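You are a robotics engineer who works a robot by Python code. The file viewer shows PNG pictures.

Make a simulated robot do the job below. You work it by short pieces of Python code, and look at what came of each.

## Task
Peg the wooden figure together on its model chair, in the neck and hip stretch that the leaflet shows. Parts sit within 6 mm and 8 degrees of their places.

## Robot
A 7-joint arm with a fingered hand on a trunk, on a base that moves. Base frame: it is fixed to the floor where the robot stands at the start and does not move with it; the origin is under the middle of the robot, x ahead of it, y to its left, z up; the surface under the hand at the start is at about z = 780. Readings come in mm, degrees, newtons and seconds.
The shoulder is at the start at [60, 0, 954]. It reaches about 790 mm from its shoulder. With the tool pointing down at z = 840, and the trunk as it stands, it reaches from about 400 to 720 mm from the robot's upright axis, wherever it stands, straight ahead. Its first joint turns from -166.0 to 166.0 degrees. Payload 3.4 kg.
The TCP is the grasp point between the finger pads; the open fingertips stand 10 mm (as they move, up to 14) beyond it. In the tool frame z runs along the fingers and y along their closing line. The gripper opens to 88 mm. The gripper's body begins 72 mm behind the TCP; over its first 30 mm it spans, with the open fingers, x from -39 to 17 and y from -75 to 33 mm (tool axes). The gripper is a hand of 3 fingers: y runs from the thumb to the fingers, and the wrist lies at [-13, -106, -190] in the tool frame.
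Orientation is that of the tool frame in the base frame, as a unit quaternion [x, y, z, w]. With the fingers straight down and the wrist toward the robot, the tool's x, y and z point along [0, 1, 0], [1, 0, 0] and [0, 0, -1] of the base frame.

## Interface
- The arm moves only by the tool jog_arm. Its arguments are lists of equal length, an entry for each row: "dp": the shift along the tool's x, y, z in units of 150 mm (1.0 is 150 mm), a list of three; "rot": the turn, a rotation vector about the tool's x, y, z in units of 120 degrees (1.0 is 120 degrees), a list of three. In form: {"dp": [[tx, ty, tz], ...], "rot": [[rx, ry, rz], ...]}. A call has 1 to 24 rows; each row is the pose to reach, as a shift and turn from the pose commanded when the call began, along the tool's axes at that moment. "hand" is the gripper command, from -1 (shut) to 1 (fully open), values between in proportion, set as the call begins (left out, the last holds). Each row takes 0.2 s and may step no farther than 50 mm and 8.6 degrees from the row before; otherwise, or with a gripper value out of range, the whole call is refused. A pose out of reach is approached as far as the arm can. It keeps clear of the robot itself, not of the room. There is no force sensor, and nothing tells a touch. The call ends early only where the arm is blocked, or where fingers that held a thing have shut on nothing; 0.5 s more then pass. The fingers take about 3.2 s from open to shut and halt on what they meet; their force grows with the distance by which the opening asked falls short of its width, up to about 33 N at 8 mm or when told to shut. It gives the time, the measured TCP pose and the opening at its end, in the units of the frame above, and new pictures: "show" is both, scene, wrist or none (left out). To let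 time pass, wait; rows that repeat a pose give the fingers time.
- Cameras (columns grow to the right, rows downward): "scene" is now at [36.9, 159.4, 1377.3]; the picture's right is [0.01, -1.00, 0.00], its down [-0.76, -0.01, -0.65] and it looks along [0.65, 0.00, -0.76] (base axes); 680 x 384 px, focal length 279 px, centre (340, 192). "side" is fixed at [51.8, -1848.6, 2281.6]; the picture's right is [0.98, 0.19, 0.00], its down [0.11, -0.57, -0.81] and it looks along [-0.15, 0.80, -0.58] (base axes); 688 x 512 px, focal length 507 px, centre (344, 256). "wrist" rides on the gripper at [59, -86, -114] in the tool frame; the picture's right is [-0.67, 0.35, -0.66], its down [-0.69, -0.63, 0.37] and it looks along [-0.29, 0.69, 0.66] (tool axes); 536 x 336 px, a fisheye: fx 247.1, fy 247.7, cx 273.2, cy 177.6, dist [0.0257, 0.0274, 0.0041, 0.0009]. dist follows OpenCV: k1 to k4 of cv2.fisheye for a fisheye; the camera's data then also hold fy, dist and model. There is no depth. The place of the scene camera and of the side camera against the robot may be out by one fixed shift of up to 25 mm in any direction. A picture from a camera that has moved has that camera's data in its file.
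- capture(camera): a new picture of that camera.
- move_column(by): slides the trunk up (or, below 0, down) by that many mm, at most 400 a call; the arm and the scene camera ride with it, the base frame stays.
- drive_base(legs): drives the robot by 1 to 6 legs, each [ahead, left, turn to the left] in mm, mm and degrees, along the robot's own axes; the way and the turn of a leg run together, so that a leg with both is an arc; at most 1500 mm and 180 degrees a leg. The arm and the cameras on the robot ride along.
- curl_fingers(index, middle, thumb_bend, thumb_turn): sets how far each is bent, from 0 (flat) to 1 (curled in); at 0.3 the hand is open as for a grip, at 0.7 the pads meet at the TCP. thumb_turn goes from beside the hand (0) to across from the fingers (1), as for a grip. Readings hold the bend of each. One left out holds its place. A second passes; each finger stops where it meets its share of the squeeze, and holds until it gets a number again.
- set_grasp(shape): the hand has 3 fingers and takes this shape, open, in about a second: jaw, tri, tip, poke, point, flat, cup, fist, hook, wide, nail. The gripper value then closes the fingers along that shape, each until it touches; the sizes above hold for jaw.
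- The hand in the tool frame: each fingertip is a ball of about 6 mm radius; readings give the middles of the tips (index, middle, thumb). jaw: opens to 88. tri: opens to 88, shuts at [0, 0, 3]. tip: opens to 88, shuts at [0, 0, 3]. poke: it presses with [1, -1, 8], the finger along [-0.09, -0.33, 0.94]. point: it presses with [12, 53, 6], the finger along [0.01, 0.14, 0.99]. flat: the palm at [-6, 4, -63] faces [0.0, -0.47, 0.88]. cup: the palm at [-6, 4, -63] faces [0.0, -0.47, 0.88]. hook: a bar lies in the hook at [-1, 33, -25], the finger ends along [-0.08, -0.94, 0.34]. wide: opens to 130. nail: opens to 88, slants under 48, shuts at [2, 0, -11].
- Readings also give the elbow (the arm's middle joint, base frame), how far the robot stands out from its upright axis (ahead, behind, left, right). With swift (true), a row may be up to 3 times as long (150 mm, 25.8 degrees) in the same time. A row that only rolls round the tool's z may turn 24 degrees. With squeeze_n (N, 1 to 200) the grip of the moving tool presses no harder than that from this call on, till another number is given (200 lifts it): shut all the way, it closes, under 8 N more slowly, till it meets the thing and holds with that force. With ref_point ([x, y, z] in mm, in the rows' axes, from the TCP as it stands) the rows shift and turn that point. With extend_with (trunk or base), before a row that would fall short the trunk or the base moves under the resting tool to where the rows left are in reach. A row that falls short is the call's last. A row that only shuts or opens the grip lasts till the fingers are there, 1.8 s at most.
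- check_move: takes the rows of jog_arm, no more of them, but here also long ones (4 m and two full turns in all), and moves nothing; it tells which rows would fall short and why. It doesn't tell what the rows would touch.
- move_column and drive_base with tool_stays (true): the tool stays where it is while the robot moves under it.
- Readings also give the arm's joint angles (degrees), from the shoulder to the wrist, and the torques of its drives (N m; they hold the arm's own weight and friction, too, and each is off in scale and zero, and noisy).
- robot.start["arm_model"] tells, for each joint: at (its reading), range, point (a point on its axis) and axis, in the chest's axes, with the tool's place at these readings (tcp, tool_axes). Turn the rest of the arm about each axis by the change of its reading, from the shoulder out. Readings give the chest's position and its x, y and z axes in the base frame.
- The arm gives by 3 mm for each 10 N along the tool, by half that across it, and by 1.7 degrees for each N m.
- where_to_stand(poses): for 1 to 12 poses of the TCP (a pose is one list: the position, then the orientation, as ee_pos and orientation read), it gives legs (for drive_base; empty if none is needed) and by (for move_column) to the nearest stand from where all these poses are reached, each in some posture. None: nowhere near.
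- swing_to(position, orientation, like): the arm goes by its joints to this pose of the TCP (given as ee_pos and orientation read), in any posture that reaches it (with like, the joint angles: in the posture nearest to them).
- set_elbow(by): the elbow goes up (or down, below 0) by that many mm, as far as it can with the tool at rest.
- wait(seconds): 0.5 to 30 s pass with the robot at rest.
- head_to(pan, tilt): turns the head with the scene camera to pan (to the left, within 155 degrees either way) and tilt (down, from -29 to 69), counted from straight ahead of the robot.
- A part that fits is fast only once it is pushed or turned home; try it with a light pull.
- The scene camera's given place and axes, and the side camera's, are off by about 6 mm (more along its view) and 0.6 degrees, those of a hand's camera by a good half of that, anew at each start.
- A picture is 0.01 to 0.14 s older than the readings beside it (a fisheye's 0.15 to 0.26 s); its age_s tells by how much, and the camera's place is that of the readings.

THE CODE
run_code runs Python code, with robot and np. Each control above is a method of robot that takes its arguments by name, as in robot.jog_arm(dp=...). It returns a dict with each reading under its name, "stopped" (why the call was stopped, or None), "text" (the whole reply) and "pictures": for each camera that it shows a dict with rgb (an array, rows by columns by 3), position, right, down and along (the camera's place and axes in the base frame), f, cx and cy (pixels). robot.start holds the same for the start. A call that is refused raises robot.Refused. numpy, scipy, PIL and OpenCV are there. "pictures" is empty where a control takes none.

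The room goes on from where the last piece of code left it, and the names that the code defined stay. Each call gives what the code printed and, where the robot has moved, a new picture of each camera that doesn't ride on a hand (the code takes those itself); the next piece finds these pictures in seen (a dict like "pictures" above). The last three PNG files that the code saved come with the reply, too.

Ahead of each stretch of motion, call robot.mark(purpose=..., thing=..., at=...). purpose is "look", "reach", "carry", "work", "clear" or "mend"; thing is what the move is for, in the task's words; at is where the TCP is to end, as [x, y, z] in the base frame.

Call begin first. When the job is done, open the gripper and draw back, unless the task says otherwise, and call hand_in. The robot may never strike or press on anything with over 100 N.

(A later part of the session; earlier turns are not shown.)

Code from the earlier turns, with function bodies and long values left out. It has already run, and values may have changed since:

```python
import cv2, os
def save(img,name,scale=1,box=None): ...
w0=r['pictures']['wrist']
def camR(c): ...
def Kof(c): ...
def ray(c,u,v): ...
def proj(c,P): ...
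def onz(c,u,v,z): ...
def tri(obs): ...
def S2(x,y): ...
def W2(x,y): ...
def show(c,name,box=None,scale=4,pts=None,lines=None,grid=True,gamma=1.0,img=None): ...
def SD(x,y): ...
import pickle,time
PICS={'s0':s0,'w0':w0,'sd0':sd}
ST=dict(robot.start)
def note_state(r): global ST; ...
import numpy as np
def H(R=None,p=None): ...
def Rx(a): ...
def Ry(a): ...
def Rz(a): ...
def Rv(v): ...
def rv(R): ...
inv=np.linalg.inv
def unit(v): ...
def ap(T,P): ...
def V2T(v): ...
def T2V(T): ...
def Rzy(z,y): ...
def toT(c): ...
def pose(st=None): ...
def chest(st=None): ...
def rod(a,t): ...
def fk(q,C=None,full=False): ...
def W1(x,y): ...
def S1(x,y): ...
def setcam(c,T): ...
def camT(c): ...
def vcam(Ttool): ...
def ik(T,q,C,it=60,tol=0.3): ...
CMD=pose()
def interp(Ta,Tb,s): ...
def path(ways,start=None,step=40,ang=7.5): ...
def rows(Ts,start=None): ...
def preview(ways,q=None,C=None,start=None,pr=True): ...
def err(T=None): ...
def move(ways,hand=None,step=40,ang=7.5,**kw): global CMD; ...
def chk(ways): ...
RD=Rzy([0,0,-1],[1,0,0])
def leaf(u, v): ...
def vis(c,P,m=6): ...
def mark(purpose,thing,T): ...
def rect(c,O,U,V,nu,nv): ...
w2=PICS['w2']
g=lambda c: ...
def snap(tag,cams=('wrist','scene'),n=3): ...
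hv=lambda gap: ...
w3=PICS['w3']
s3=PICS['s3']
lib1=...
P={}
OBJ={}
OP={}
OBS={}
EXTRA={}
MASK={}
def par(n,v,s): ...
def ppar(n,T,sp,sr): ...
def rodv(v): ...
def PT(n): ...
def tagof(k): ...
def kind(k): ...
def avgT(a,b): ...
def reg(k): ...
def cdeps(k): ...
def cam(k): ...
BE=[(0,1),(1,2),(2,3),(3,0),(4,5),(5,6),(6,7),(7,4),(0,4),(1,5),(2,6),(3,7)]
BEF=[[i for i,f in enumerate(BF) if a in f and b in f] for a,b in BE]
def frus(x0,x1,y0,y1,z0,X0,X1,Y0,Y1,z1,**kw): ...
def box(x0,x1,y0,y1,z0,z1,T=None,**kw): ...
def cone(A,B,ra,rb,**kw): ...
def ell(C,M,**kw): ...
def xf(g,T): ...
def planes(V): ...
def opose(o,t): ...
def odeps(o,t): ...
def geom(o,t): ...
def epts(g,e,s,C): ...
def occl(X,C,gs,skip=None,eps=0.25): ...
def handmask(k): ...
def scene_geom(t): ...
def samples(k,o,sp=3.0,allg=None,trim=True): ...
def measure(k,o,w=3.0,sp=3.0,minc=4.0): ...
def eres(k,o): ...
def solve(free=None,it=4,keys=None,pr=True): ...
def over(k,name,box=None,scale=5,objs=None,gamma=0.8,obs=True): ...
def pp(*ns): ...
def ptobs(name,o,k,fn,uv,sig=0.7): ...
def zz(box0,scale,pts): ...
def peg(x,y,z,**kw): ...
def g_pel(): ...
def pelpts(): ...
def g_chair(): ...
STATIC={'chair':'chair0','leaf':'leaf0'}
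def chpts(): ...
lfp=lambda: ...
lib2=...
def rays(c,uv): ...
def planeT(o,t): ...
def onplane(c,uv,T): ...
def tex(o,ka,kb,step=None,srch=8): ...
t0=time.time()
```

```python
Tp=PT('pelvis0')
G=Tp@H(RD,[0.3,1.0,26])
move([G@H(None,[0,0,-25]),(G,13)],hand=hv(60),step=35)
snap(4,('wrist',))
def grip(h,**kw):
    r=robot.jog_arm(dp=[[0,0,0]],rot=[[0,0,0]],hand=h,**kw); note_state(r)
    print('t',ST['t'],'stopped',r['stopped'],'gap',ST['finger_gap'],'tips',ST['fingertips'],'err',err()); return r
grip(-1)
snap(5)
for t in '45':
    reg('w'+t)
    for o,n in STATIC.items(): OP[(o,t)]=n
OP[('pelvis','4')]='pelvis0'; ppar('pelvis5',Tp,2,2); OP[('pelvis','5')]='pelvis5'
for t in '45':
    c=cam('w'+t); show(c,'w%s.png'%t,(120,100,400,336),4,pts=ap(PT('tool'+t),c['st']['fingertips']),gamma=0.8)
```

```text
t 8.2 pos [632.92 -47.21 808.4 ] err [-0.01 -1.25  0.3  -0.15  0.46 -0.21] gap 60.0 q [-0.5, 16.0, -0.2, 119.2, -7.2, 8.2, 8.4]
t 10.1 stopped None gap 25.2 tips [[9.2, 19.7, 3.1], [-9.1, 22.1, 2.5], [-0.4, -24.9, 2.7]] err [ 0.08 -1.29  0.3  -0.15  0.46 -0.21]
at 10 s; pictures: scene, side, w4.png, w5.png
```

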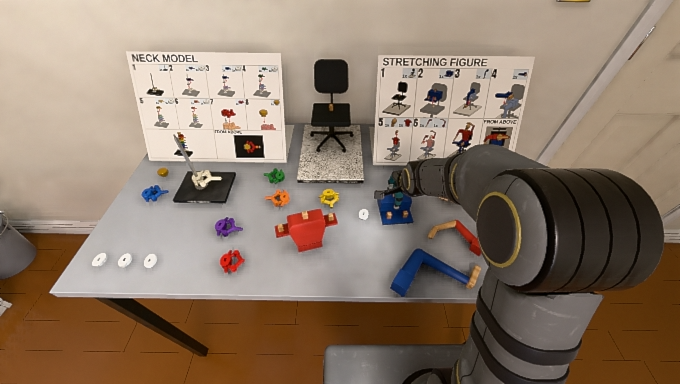

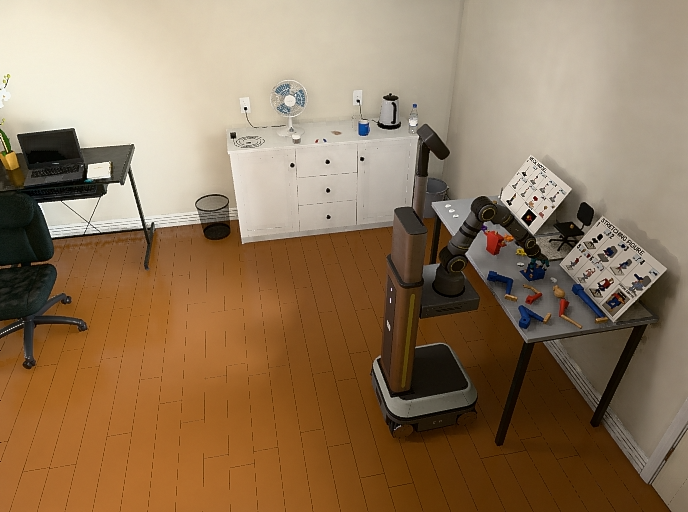

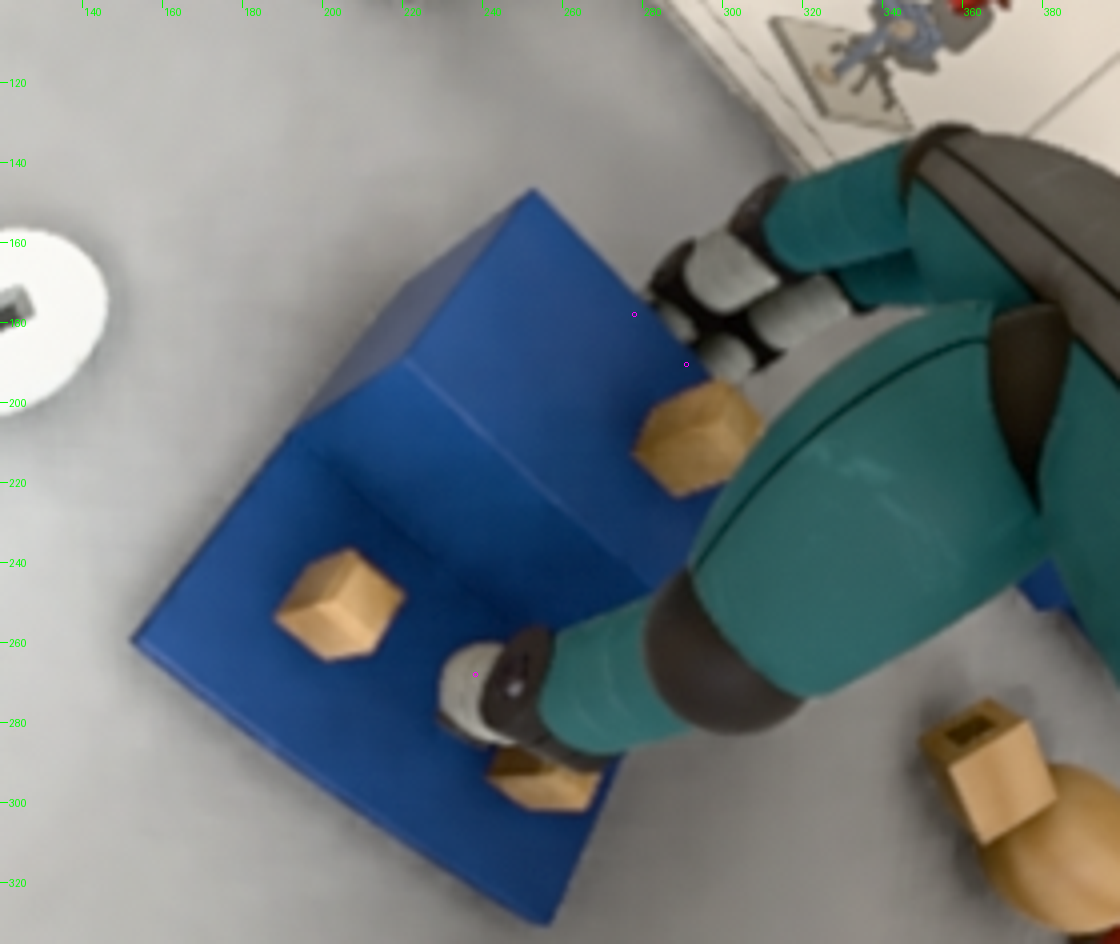

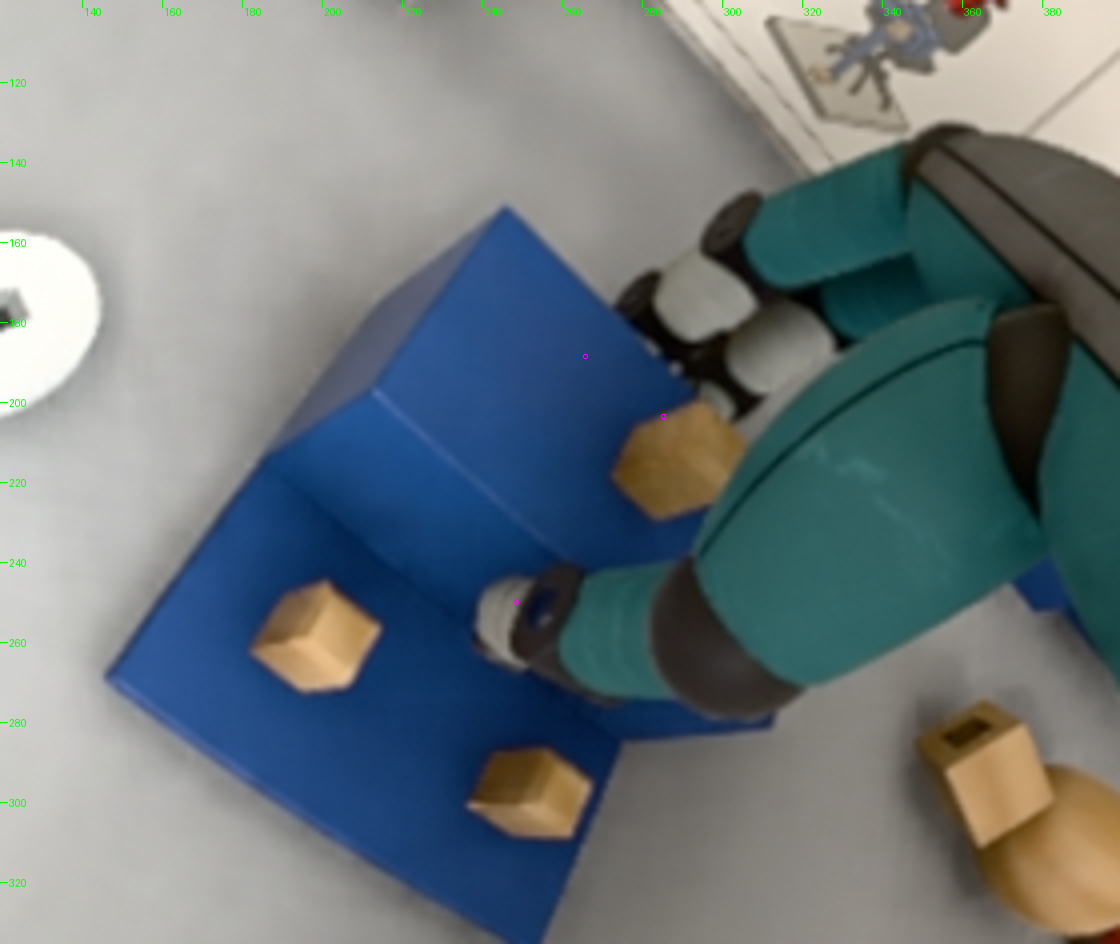

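```python
def fit(t,objs,free=(),ws=(5,3,2),cams=('w',),pr=True,texs=()):
    ks=[c+t for c in cams if c+t in PICS]
    for k in ks: reg(k)
    fr=list(free)+['tool'+t]+['c'+k for k in ks if kind(k)=='s']
    for w in ws:
        for k in ks:
            for o in objs: measure(k,o,w=w if kind(k)=='w' else min(w,2.5))
        for o,a in texs: tex(o,a,'w'+t)
        solve(fr,it=3,keys=ks,pr=pr and w==ws[-1])
fit('4',['pelvis','chair','leaf'],texs=[('leaf','w3'),('chair','w3')])
ppar('pelvis5',H(None,[-5,0,0])@Tp,2,2)
fit('5',['pelvis','chair','leaf'],['pelvis5'],texs=[('leaf','w3'),('chair','w3')])
solve(it=3,pr=False)
pp('pel','peg','pelvis0','pelvis5','TC','zt'); print(P['tool4'],P['tool5'])
print(T2V(inv(PT('tool5'))@PT('pelvis5')@H(RD)))
a=over('w5','w.png',objs=['pelvis']); show(PICS['w4'],'w2.png',(335,260,425,336),10,gamma=0.7); show(PICS['w5'],'w3.png',scale=2,gamma=0.8)
```

```text
{('w4', 'pelvis'): (232, 0.47), ('w4', 'chair'): (79, 0.59), ('w4', 'leaf'): (31, 0.15), 'tex_leaf_w3_w4': (170, 0.12), 'tex_chair_w3_w4': (50, 0.17)}
{('w5', 'pelvis'): (239, 0.48), ('w5', 'chair'): (81, 0.61), ('w5', 'leaf'): (32, 0.14), 'tex_leaf_w3_w5': (170, 0.13), 'tex_chair_w3_w5': (50, 0.14)}
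pel [19.86 20.11 39.73 38.33 59.95  4.72 40.33 20.92] +- [0.16 0.16 0.1  0.29 0.23 0.33 0.2  0.08]
peg [ 4.87 15.03] +- [0.04 0.17]
pelvis0 [634.23 -47.08 782.21  -0.01  -0.03  -1.24] +- [0.84 0.86 1.62 0.05 0.05 0.15]
pelvis5 [629.6  -46.27 782.24  -0.12  -0.07  -0.11] +- [0.84 0.86 1.61 0.13 0.21 0.16]
TC [  58.51  -89.23 -113.45  -41.07   46.59  130.5 ] +- [0.81 0.89 1.65 0.1  0.08 0.14]
zt [782.2] +- [1.62]
[-1.09  0.86 -0.41  0.01 -0.03  0.08] [-0.42  0.49  0.2   0.02 -0.04  0.05]
[-0.22 -3.23 25.91 -0.45 -0.01 -1.16]
at 10 s; pictures: w.png, w2.png, w3.png
```

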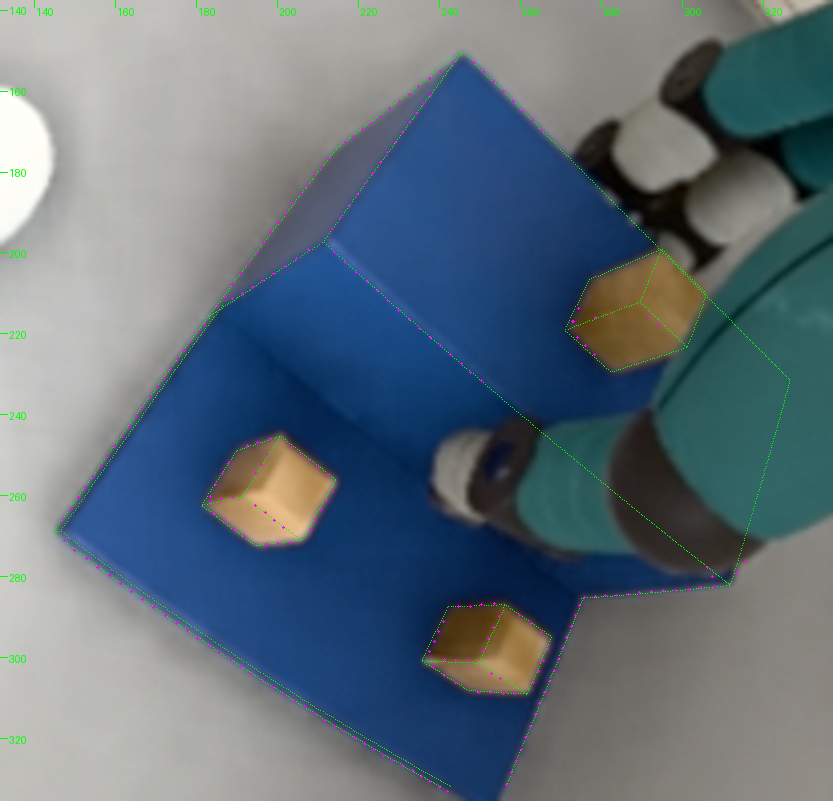

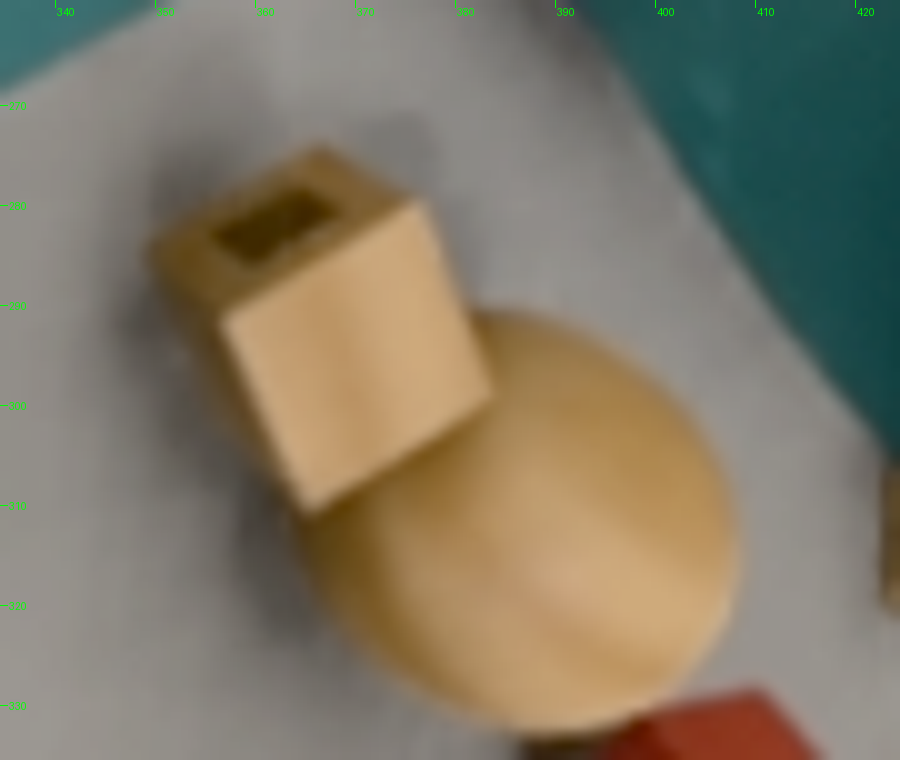

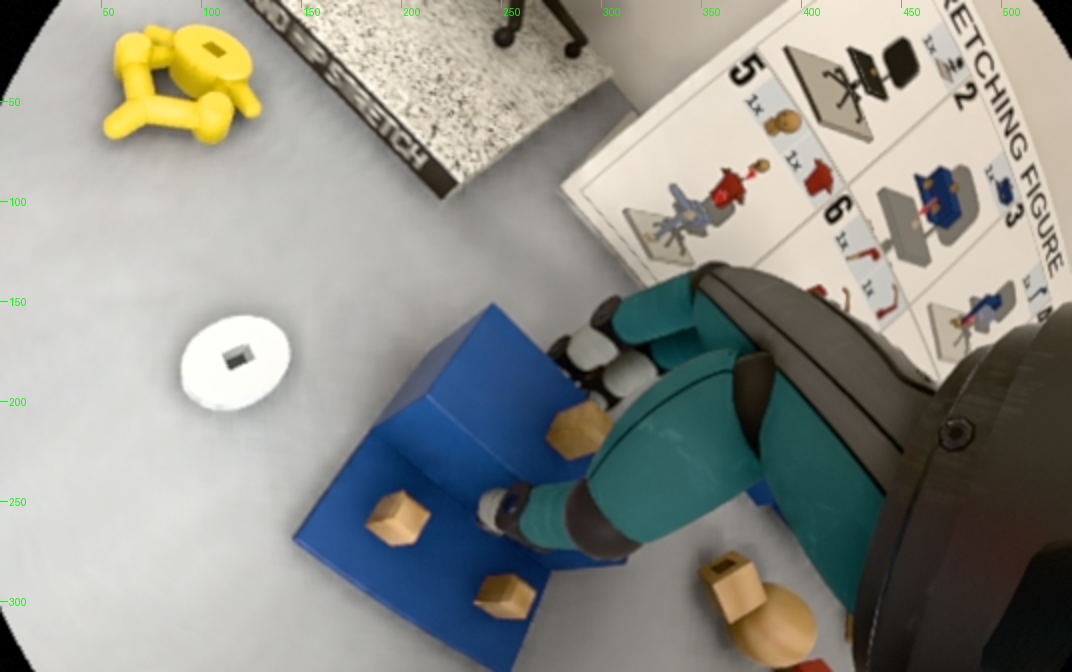

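```python
def column(by,**kw):
    global CMD
    r=robot.move_column(by=by,**kw); note_state(r); CMD=pose(); print('column',r['stopped'],pose()[:3,3],chest()[:3,3],ST['finger_gap']); return r
def drive_to(x,y,hd=0,**kw):
    global CMD
    C=chest(); h0=np.degrees(np.arctan2(C[1,0],C[0,0])); th=hd-h0
    if abs(th)<0.7: th=0
    d=Rz(-h0-th/2)@np.array([x-C[0,3],y-C[1,3],0]); d/=np.sinc(np.radians(th)/2/np.pi)
    r=robot.drive_base(legs=[[float(d[0]),float(d[1]),float(th)]],**kw); note_state(r); CMD=pose()
    print('drive',r['stopped'],pose()[:3,3],T2V(chest()),ST['finger_gap'],ST['joint angles']); return r
HP=inv(PT('tool5'))@PT('pelvis5')
goal=PT('chair0')@inv(HP)
mark('carry','pelvis onto the peg of the model chair',goal)
column(130)
drive_to(230,60)
T=H(None,[-55,-35,50])@goal
move([T]); snap(6)
def newpic(t,extra={}):
    for c in ('w','s','sd'):
        if c+t in PICS: reg(c+t)
    for o,n in {**STATIC,**extra}.items(): OP[(o,t)]=n
ppar('h_pel6',HP,2,2); newpic('6',{'pelvis':'h_pel6'})
a=over('w6','w.png',(0,0,536,336),2.5)
```

```text
column None [633.98 -46.04 935.6 ] [ 119.36  -59.16 1084.2 ] 25.9
drive None [743.29  72.11 938.9 ] [ 231.94   60.71 1084.      0.     -0.04    0.04] 25.5 [0.4, 16.0, 0.6, 119.2, -8.4, 8.2, 9.5]
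t 15.0 pos [847.09  89.38 975.  ] err [ 0.3   2.31 -2.57 -0.27 -0.04  0.08] gap 25.5 q [-1.5, 31.1, 1.2, 88.3, -7.7, 24.3, 10.1]
at 15 s; pictures: scene, side, w.png
```

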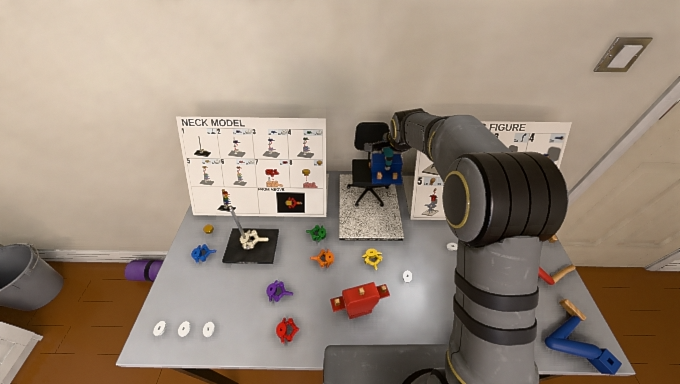

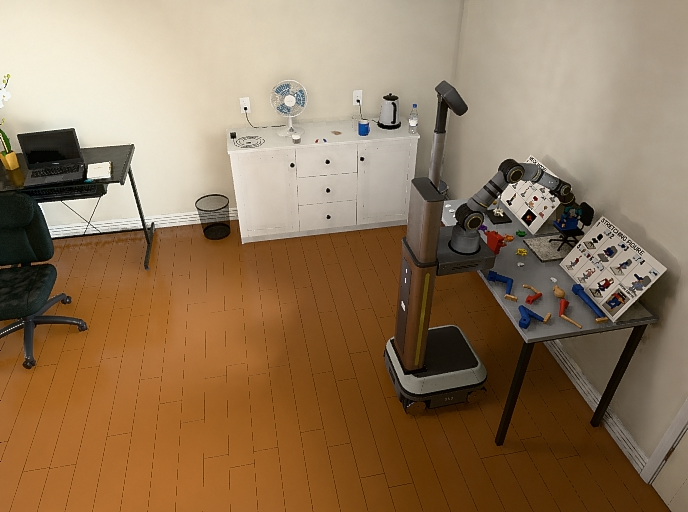

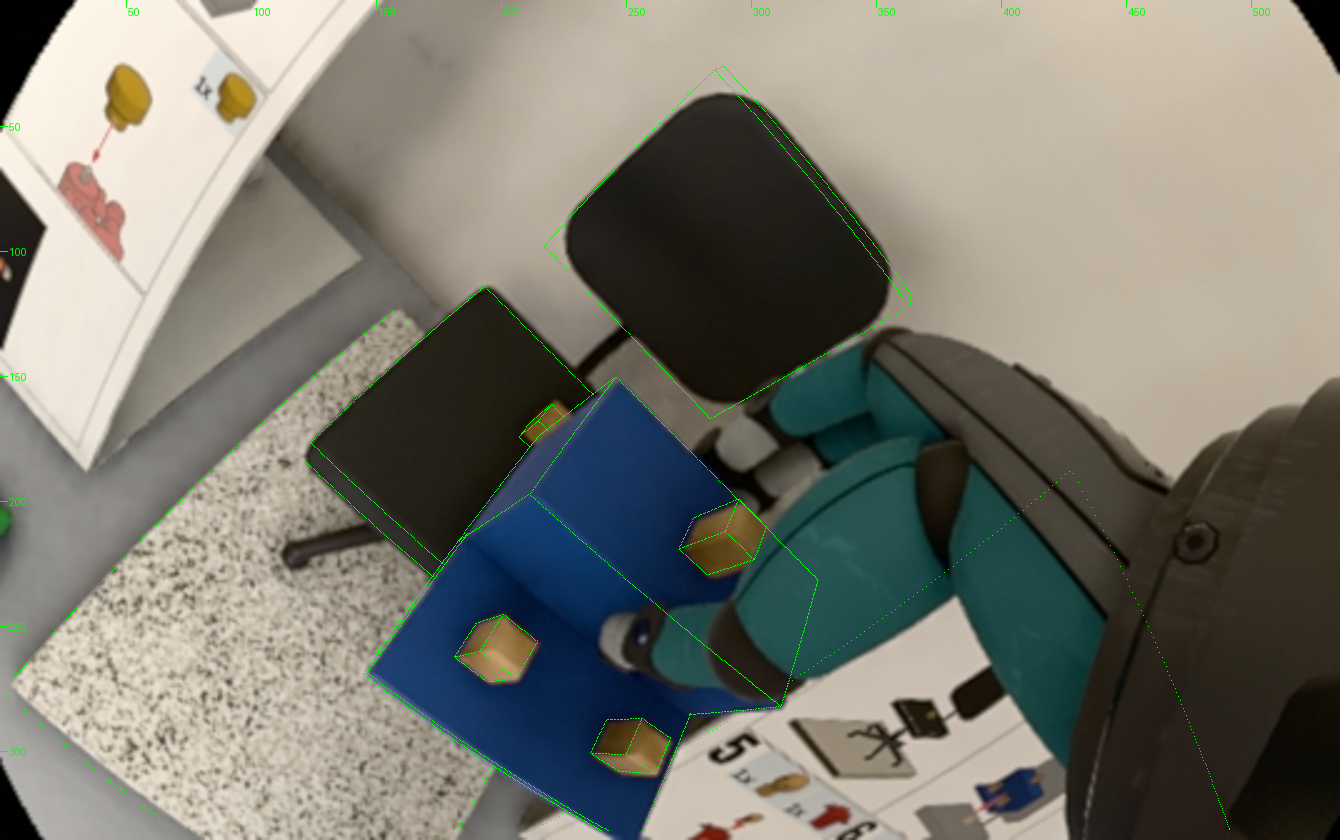

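```python
lib3='''
_epts0=epts if '_epts0' not in globals() else _epts0
def epts(g,e,s,C):
    X=_epts0(g,e,s,C)
    if g['t']=='box' and 'rad' in g:
        V=g['V']; N,d=planes(V); F=np.array(BEF)[e]; E=np.array(BE)[e]; n1=N[F[:,0]];n2=N[F[:,1]]; r=g['rad']
        ce=X-r*(n1+n2)/(1+(n1*n2).sum(1))[:,None]; fr=(N@C-d)>0; sil=fr[F[:,0]]!=fr[F[:,1]]
        m=np.cross(V[E[:,1]]-V[E[:,0]],ce-C); m*=np.sign((m*(n1+n2)).sum(1))[:,None]
        m=np.where(sil[:,None],m,n1+n2); X=ce+r*m/np.linalg.norm(m,axis=1)[:,None]
    return X
'''
open('lib3.py','w').write(lib3); exec(lib3)
par('chr',[3,3],[2,2]); par('bev',[1.0],[0.5])
def g_chair():
    sf,sb,sw,st_, pf,pb,pw,pz,pt, bx,bt,bw,bz0,bz1=P['ch']
    return [box(-sf,sb,-sw,sw,-st_,0,trim=8,edges=[0,1,2,3,4,5,6,7],sig=1.2,rad=P['chr'][0]),box(-pf,pb,-pw,pw,-pz-pt,-pz,sig=2.5,sp=2),box(bx,bx+bt,-bw,bw,bz0,bz1,trim=28,sig=1.5,rad=P['chr'][1]),peg(0,0,0)]
OBJ['chair']=(g_chair,['ch','peg','chr'])
def g_pel():
    b,f,w,h,l,t,px,py=P['pel']
    return [box(-f,b,-w,w,0,h,rad=P['bev'][0]),box(-l,-f+1,-w,w,0,t,edges=[0,2,3,4,6,7,8,11],rad=P['bev'][0]*0.7),peg(0,0,h),peg(-px,py,t),peg(-px,-py,t)]
OBJ['pelvis']=(g_pel,['pel','peg','bev'])
fit('6',['pelvis','chair','leaf'],['h_pel6'],texs=[('leaf','w3'),('chair','w3')],cams=('w','s'))
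for rep in range(2):
    for (k,o) in list(OBS): measure(k,o,w=2)
    solve(it=2,pr=False)
pp('pel','bev','peg','ch','chr','chair0','TC','zt','h_pel6','Kw'); print(P['tool6'],P['h_pel6'])
a=over('w6','w.png',(110,100,320,260),5); a=over('w6','w2.png',(195,145,245,195),14)
```

```text
{('w6', 'pelvis'): (238, 0.42), ('w6', 'chair'): (182, 0.81), ('w6', 'leaf'): (8, 0.48), ('s6', 'pelvis'): (42, 0.3), ('s6', 'chair'): (114, 0.23), ('s6', 'leaf'): (31, 0.22), 'tex_leaf_w3_w6': (48, 0.39), 'tex_chair_w3_w6': (78, 0.36)}
pel [19.8  20.11 39.82 38.49 60.03  4.58 40.39 20.99] +- [0.19 0.14 0.1  0.28 0.2  0.3  0.18 0.07]
bev [-0.11] +- [0.28]
peg [ 4.89 14.87] +- [0.03 0.15]
ch [ 62.93  38.81  56.16  17.32 187.76  72.69  94.49 106.55  14.58  50.     9.    49.3   23.16 123.62] +- [0.47 0.78 0.22 0.73 0.63 1.08 0.22 0.5  0.21 1.35 1.27 0.27 0.96 0.86]
chr [4.11 2.28] +- [1.2  1.63]
chair0 [899.56 121.78 903.33   0.01  -0.01  -0.85] +- [1.09 0.99 1.37 0.04 0.04 0.12]
TC [  58.7   -88.59 -113.88  -41.12   46.52  130.65] +- [0.72 0.76 1.3  0.09 0.07 0.11]
zt [782.2] +- [1.28]
h_pel6 [  -1.1    -3.04   26.21 -127.17 -126.2    -0.33] +- [0.74 0.74 1.26 0.22 0.14 0.13]
Kw [-0.21 -0.32 -0.  ] +- [0.28 0.4  0.35]
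[-0.81 -0.02  0.01  0.08  0.19 -0.02] [-0.88  0.19  0.3   1.19  0.44  0.72]
at 15 s; pictures: w.png, w2.png
```

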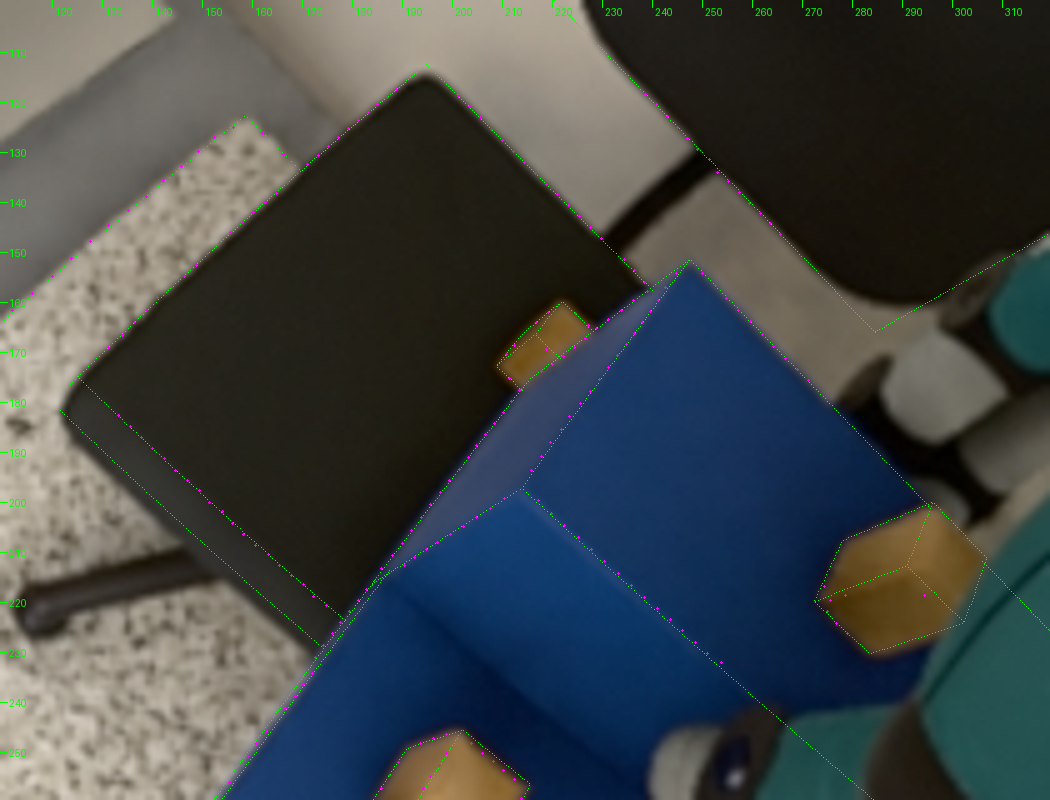

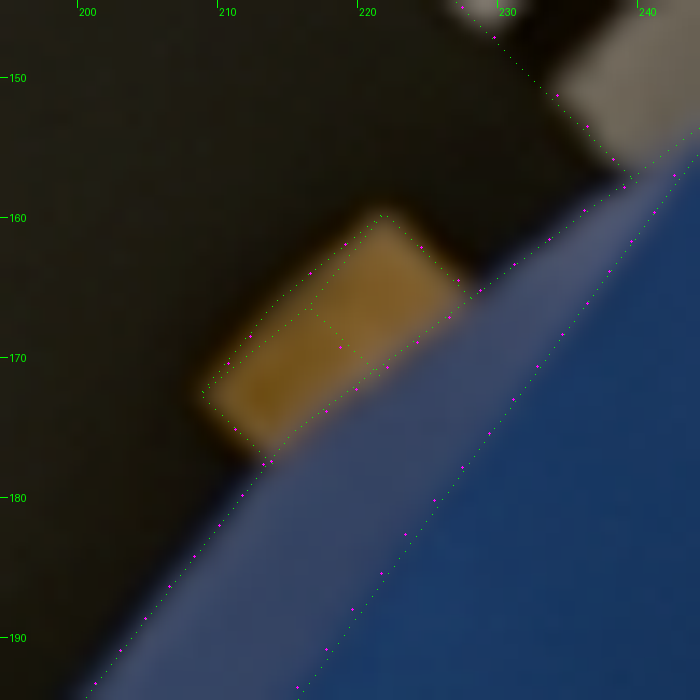

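```python
lib4='''
def handdepth(k):
    if kind(k)!='w': return np.where(handmask(k)>0,0.,1e9)
    c=cam(k); Hh,W=c['rgb'].shape[:2]; m=np.full((Hh,W),1e9,np.float32); T=PT('tool'+tagof(k)); ft=np.array(c['st']['fingertips'])
    def seg(a,b,ra,rb,da,db):
        for s in np.linspace(0,1,20): cv2.circle(m,tuple(int(round(v)) for v in np.array(a)*(1-s)+np.array(b)*s),int(round(ra*(1-s)+rb*s)),float(da*(1-s)+db*s),-1)
    uv=proj(c,ap(T,ft)); ds=np.linalg.norm(ap(T,ft)-c['position'],axis=1); rr=7.5*c['f']/ds+2
    for i in (1,0):
        kn=np.array([[316,156],[330,170]][i])+(uv[i]-[[284,177],[296,189]][i])*0.5
        seg(uv[i],kn,rr[i],16,ds[i]+5,ds[i]); seg(kn,(352,150),16,17,ds[i],130)
    cv2.fillPoly(m,[np.array([(345,130),(408,142),(468,188),(536,148),(536,336),(420,336),(380,240),(345,160)],np.int32)],0)
    th=np.array([300,264])+(uv[2]-[237,282])*0.15
    seg(uv[2]+[0,4],th,rr[2],24,0,0); seg(th,(350,213),24,42,0,0)
    yy,xx=np.mgrid[:Hh,:W]; m[np.hypot(xx-c['cx'],yy-c['cy'])>294]=0
    for pg in MASK.get(k,[]): cv2.fillPoly(m,[np.array(pg,np.int32)],0)
    return m
def unmasked(k,S,gs):
    c=cam(k); m=handdepth(k); d=np.zeros(len(S))
    for gi in np.unique(S[:,0]).astype(int):
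        j=S[:,0]==gi; d[j]=np.linalg.norm(epts(gs[gi],S[j,1].astype(int),S[j,2],c['position'])-c['position'],axis=1)
    return S[m[S[:,4].round().astype(int),S[:,3].round().astype(int)]>d]
'''
i0=lib1.index('def measure'); i1=lib1.index('def eres')
lib4+=lib1[i0:i1].replace("; m=handmask(k)","").replace("S=S[m[S[:,4].round().astype(int),S[:,3].round().astype(int)]==0]","S=unmasked(k,S,allg[o])")
open('lib4.py','w').write(lib4); exec(lib4)
par('chr',[3,3,1],[2,2,1.5])
def g_chair():
    sf,sb,sw,st_, pf,pb,pw,pz,pt, bx,bt,bw,bz0,bz1=P['ch']
    return [box(-sf,sb,-sw,sw,-st_,0,trim=8,edges=[4,5,6,7],sig=1.2,rad=P['chr'][0]),box(-pf,pb,-pw,pw,-pz-pt,-pz,sig=2.5,sp=2),box(bx,bx+bt,-bw,bw,bz0,bz1,trim=28,sig=1.5,rad=P['chr'][1]),dict(peg(0,0,0),sig=1,sp=0.5),
            box(-sf,sb,-sw,sw,-st_,0,trim=8,edges=[0,1,2,3],sig=1.2,rad=P['chr'][2])]
def g_chair():
    sf,sb,sw,st_, pf,pb,pw,pz,pt, bx,bt,bw,bz0,bz1=P['ch']
    return [box(-sf,sb,-sw,sw,-st_,0,trim=8,edges=[4,5,6],sig=1.2,rad=P['chr'][0]),box(-pf,pb,-pw,pw,-pz-pt,-pz,sig=2.5,sp=2),box(bx,bx+bt,-bw,bw,bz0,bz1,trim=28,sig=1.5,rad=P['chr'][1]),dict(peg(0,0,0),sig=1,sp=0.5),
            box(-sf,sb,-sw,sw,-st_,0,trim=8,edges=[0,1,2,3],sig=1.2,rad=P['chr'][2]),box(-sf,sb,-sw,sw,-st_,0,trim=8,edges=[7],sig=3,rad=P['chr'][0])]
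OBJ['chair']=(g_chair,['ch','peg','chr'])
def refit(ws=(2,2),it=2,keys=None):
    for w in ws:
        for (k,o) in list(OBS):
            if keys is None or k in keys: measure(k,o,w=w)
        solve(it=it,pr=False)
refit((3,2,2))
pp('pel','bev','peg','ch','chr','chair0','TC','zt','h_pel6','Kw'); print(P['tool6'],P['h_pel6'])
print('pelvis in chair frame',T2V(inv(PT('chair0'))@opose('pelvis','6')))
a=over('w6','w.png',(110,100,330,336),4.5); a=over('w3','w2.png',(200,0,300,50),10)
```

```text
pel [20.01 19.91 39.86 38.63 59.83  4.52 40.15 21.  ] +- [0.18 0.12 0.1  0.27 0.19 0.29 0.16 0.07]
bev [-0.03] +- [0.28]
peg [ 4.9  14.97] +- [0.03 0.13]
ch [ 66.22  37.27  56.55  13.31 188.04  72.4   94.53 106.18  14.58  49.87   8.9   49.41  23.3  124.13] +- [0.98 3.72 0.4  1.82 0.92 1.28 0.22 1.11 0.21 1.51 1.27 0.28 1.35 1.31]
chr [3.32 2.55 0.98] +- [1.96 1.63 1.46]
chair0 [899.91 121.66 902.79   0.02  -0.02  -0.86] +- [1.29 0.99 1.69 0.04 0.04 0.12]
TC [  58.68  -88.51 -113.82  -41.11   46.54  130.65] +- [0.72 0.76 1.3  0.09 0.07 0.11]
zt [782.03] +- [1.27]
h_pel6 [  -1.16   -3.14   26.21 -127.38 -126.33   -0.03] +- [0.74 0.73 1.26 0.2  0.14 0.13]
Kw [-0.15 -0.29 -0.13] +- [0.28 0.41 0.36]
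[-0.84 -0.03  0.04  0.08  0.16 -0.01] [-0.94  0.1   0.3   0.89  0.41  0.69]
pelvis in chair frame [-55.81 -34.13  46.13   0.27   1.02  -0.47]
at 15 s; pictures: w.png, w2.png
```

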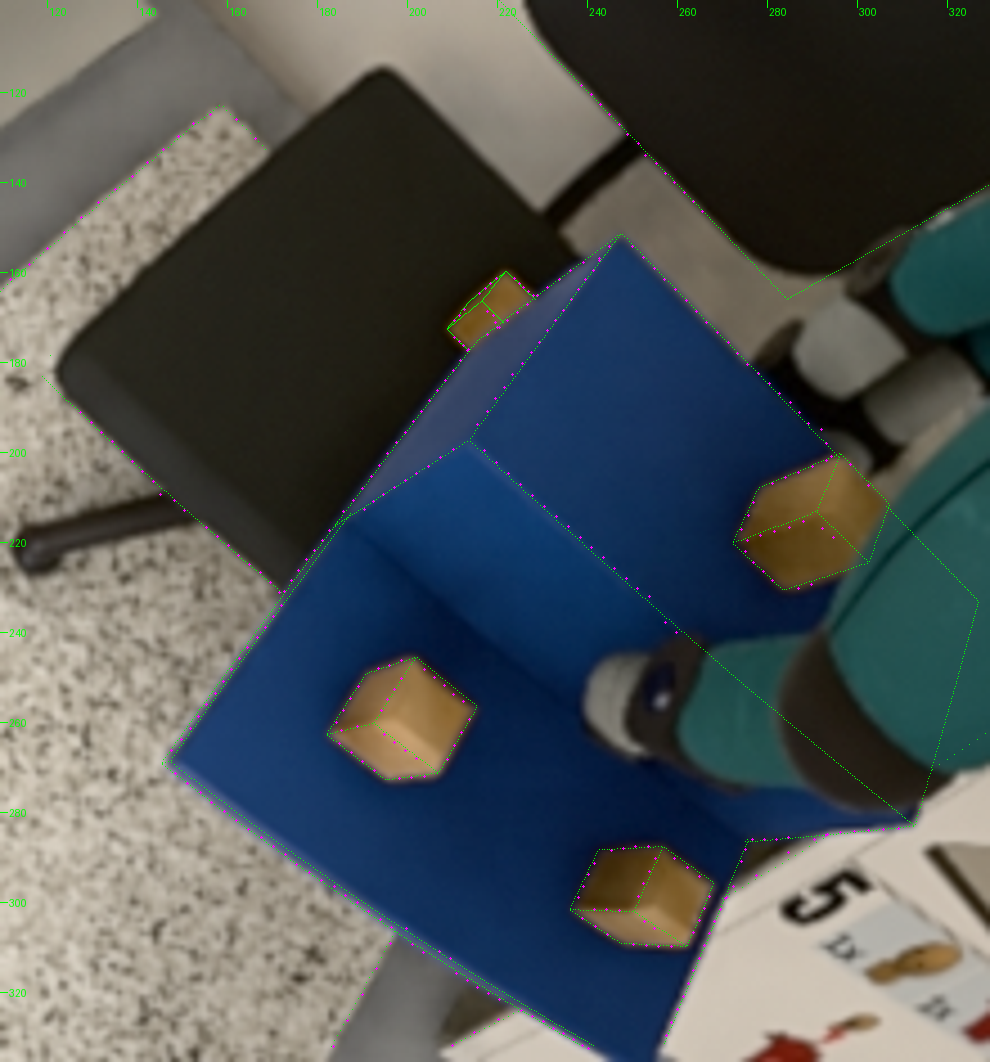

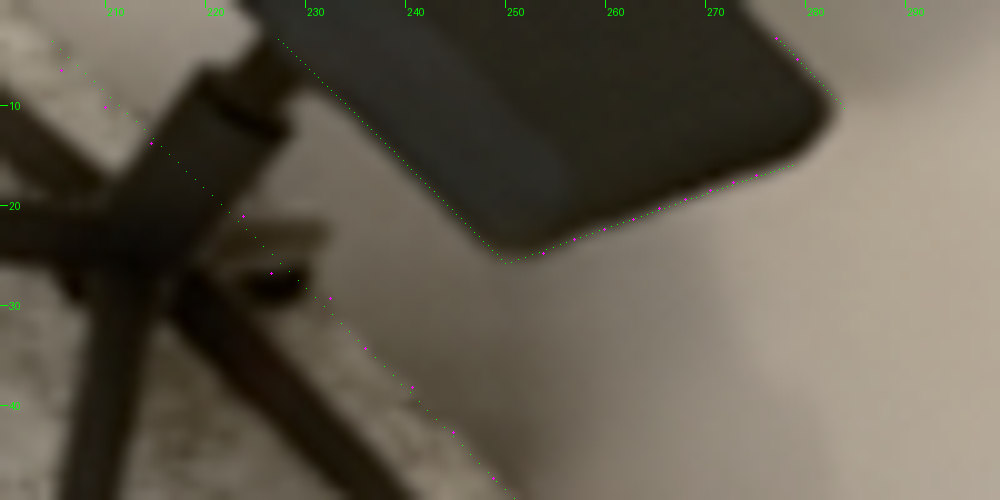

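```python
i0=lib1.index('def occl'); i1=lib1.index('def handmask')
lib5=lib1[i0:i1].replace("if g is skip or g.get('ghost')","if g is skip or g.get('ghost') or (skip is not None and 'grp' in g and skip.get('grp')==g['grp'])")
open('lib5.py','w').write(lib5); exec(lib5)
par('chr',[3,3,2,3],[2,2,2,4])
def g_chair():
    sf,sb,sw,st_, pf,pb,pw,pz,pt, bx,bt,bw,bz0,bz1=P['ch']
    return [box(-sf,sb,-sw,sw,-st_,0,trim=14,edges=[4,5,6],sig=1.2,rad=P['chr'][0],grp='seat'),box(-pf,pb,-pw,pw,-pz-pt,-pz,sig=2.5,sp=2),box(bx,bx+bt,-bw,bw,bz0,bz1,trim=28,sig=1.5,rad=P['chr'][1]),dict(peg(0,0,0),sig=1,sp=0.5),
            box(-sf,sb,-sw,sw,-st_,0,trim=14,edges=[0,1,2],sig=1.2,rad=P['chr'][2],grp='seat'),box(-sf,sb,-sw,sw,-st_,0,trim=8,edges=[3],sig=1.5,rad=P['chr'][3],grp='seat')]
OBJ['chair']=(g_chair,['ch','peg','chr'])
refit((3,2,2))
pp('pel','bev','peg','ch','chr','chair0','TC','zt','h_pel6','Kw'); print(P['tool6'],P['h_pel6'])
print('pelvis in chair frame',T2V(inv(PT('chair0'))@opose('pelvis','6')))
a=over('w6','w.png',(110,100,330,336),4.5); a=over('w1','w2.png',(155,35,240,105),10)
```

```text
pel [20.   19.91 39.86 38.62 59.82  4.5  40.14 21.  ] +- [0.18 0.12 0.1  0.27 0.19 0.29 0.16 0.07]
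bev [-0.03] +- [0.28]
peg [ 4.89 14.98] +- [0.03 0.13]
ch [ 66.78  39.19  56.41  14.17 188.61  71.82  94.51 105.41  14.57  49.4    8.92  49.37  24.04 124.76] +- [0.82 0.79 0.23 1.08 0.68 1.11 0.22 0.73 0.21 1.36 1.27 0.27 1.06 1.03]
chr [4.15 2.36 2.75 3.1 ] +- [1.43 1.63 1.27 2.6 ]
chair0 [900.42 121.7  902.03   0.02  -0.02  -0.85] +- [1.12 0.99 1.47 0.04 0.04 0.12]
TC [  58.66  -88.53 -113.8   -41.11   46.54  130.65] +- [0.72 0.76 1.3  0.09 0.07 0.11]
zt [782.05] +- [1.27]
h_pel6 [  -1.15   -3.16   26.21 -127.39 -126.31   -0.04] +- [0.74 0.73 1.26 0.2  0.14 0.13]
Kw [-0.16 -0.28 -0.1 ] +- [0.28 0.4  0.35]
[-0.83 -0.02  0.03  0.08  0.18 -0.02] [-0.93  0.07  0.29  0.89  0.41  0.68]
pelvis in chair frame [-56.36 -34.16  46.88   0.27   1.04  -0.47]
at 15 s; pictures: w.png, w2.png
```

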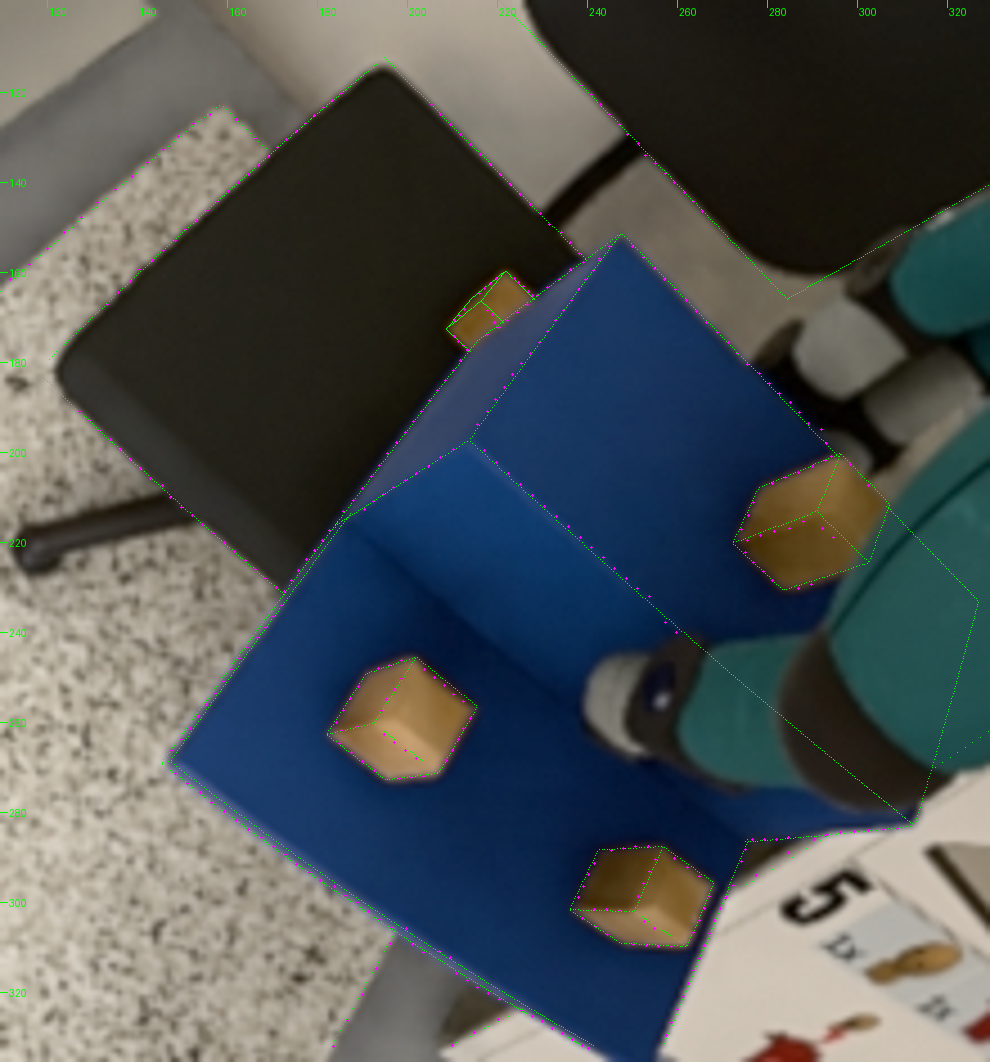

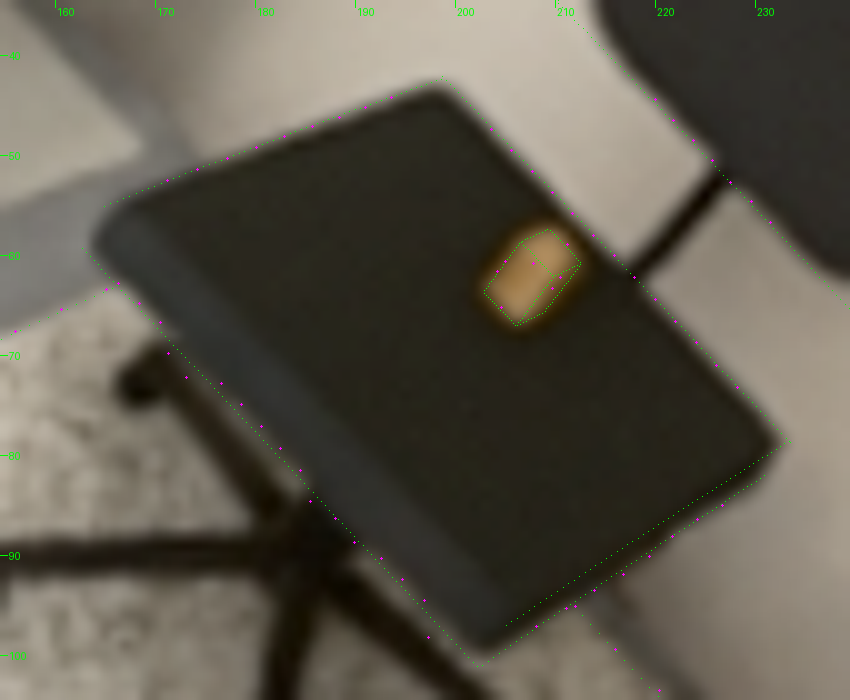

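```python
def ontool(k,uv,x):
    c=cam(k); T=PT('tool'+tagof(k)); return ap(inv(T),onplane(c,np.array(uv,float),T@H(Ry(90),[x,0,0])))
for x in (9,13,16): print(x,ontool('w5',zz((120,100),4,[(735,225),(640,292),(725,200),(930,150)]),x).round(0).tolist())
for x in (6,12): print(x,ontool('w1',zz((0,0),2.5,[(772,385),(725,408),(765,372)]),x).round(0).tolist())
snap(6,('side',)); reg('sd6'); c=cam('sd6'); T=PT('tool6')
show(c,'sd.png',(535,170,605,250),12,gamma=0.5,pts=ap(T,ST['fingertips']),lines=[(ap(T,[-9,45,0]),ap(T,[-9,45,-100]))])
show(cam('w5'),'w.png',(255,120,375,220),8,gamma=0.6)
```

```text
9 [[9.0, 42.0, -23.0], [9.0, 36.0, -2.0], [9.0, 55.0, -15.0], [9.0, 30.0, -64.0]]
13 [[13.0, 31.0, -30.0], [13.0, 26.0, -11.0], [13.0, 44.0, -23.0], [13.0, 20.0, -68.0]]
16 [[16.0, 23.0, -36.0], [16.0, 19.0, -17.0], [16.0, 35.0, -29.0], [16.0, 13.0, -71.0]]
6 [[6.0, 49.0, -23.0], [6.0, 51.0, -2.0], [6.0, 61.0, -16.0]]
12 [[12.0, 33.0, -33.0], [12.0, 35.0, -15.0], [12.0, 44.0, -27.0]]
at 15 s; pictures: sd.png, w.png
```

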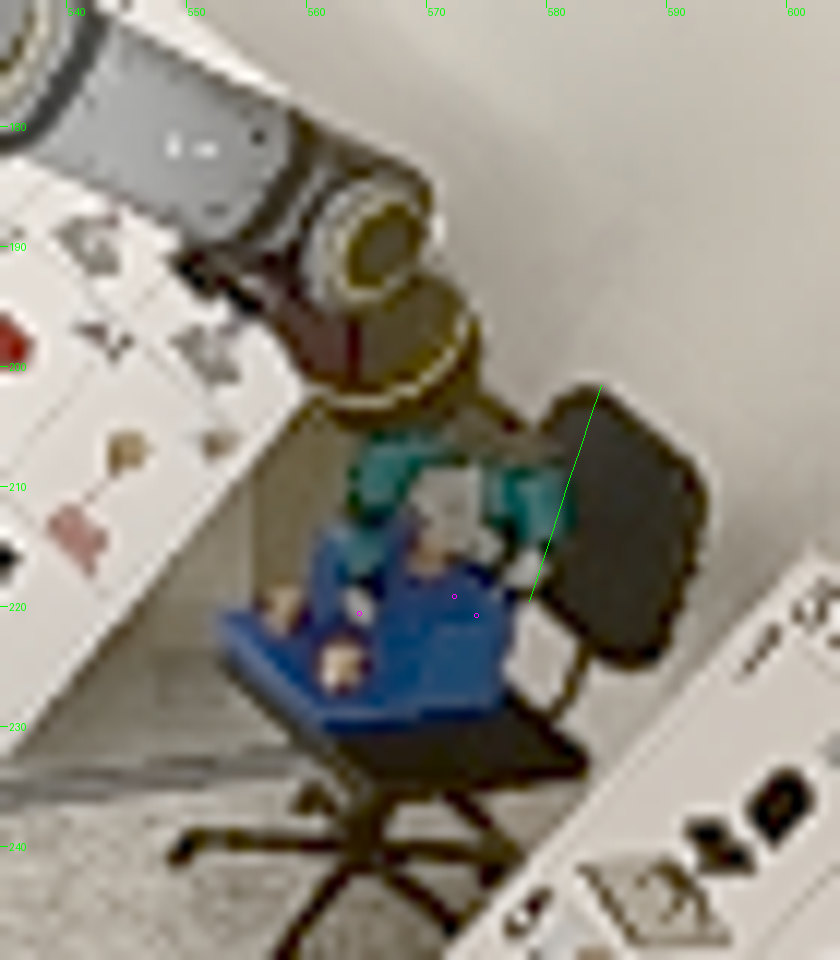

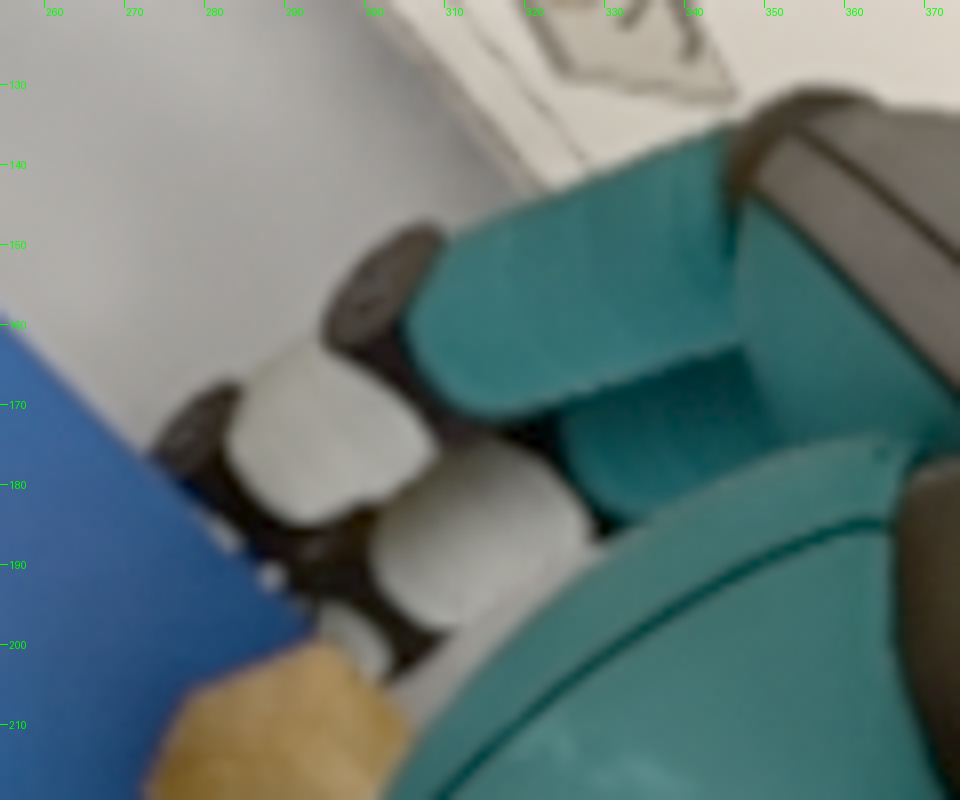

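```python
def tocmd(o,t,Tobj):
    # commanded tool pose that puts object o (as held in picture t) at Tobj
    Tt=PT('tool'+t); goal=Tobj@inv(inv(Tt)@opose(o,t)); c=PICS['w'+t]['cmd']
    return H(goal[:3,:3]@Tt[:3,:3].T@c[:3,:3],goal[:3,3]+c[:3,3]-Tt[:3,3])
def rel(o,t,Tref): return T2V(inv(Tref)@opose(o,t))
CH=PT('chair0')
A=tocmd('pelvis','6',CH@H(Ry(-2),[-8,0,25])); B=tocmd('pelvis','6',CH@H(Ry(-2),[0,0,19]))
move([A,(B,5)],step=25); snap(7)
ppar('h_pel7',PT('h_pel6'),1,1); newpic('7',{'pelvis':'h_pel7'})
fit('7',['pelvis','chair','leaf'],['h_pel7'],texs=[('leaf','w6'),('chair','w6')],cams=('w','s'),ws=(3,2))
refit((2,),keys=['w7','s7'])
print(rel('pelvis','7',PT('chair0')),P['h_pel7'],P['tool7']); pp('chair0'); print(ST['joint torques'])
a=over('w7','w.png',(60,20,400,336),3.5)
```

```text
t 16.5 pos [901.79 121.52 949.4 ] err [-0.48  0.95 -0.45  0.03 -0.41 -0.03] gap 25.0 q [-6.9, 44.3, -1.8, 73.3, -9.6, 23.0, 15.1]
{('w7', 'pelvis'): (263, 0.31), ('w7', 'chair'): (152, 0.2), ('w7', 'leaf'): (5, 0.18), ('s7', 'pelvis'): (25, 0.42), ('s7', 'chair'): (83, 0.21), ('s7', 'leaf'): (41, 0.12)}
[-1.41 -0.38 23.41  1.03 -2.53 -0.41] [ 0.3  -0.4  -0.12  0.05  0.76  0.32] [0.19 0.08 0.45 0.02 0.01 0.01]
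chair0 [901.38 121.43 900.51   0.01  -0.01  -0.84] +- [0.88 0.75 1.02 0.04 0.04 0.1 ]
[0.31, -12.96, -1.09, -5.68, -0.14, -1.18, 0.07]
at 16 s; pictures: scene, side, w.png
```

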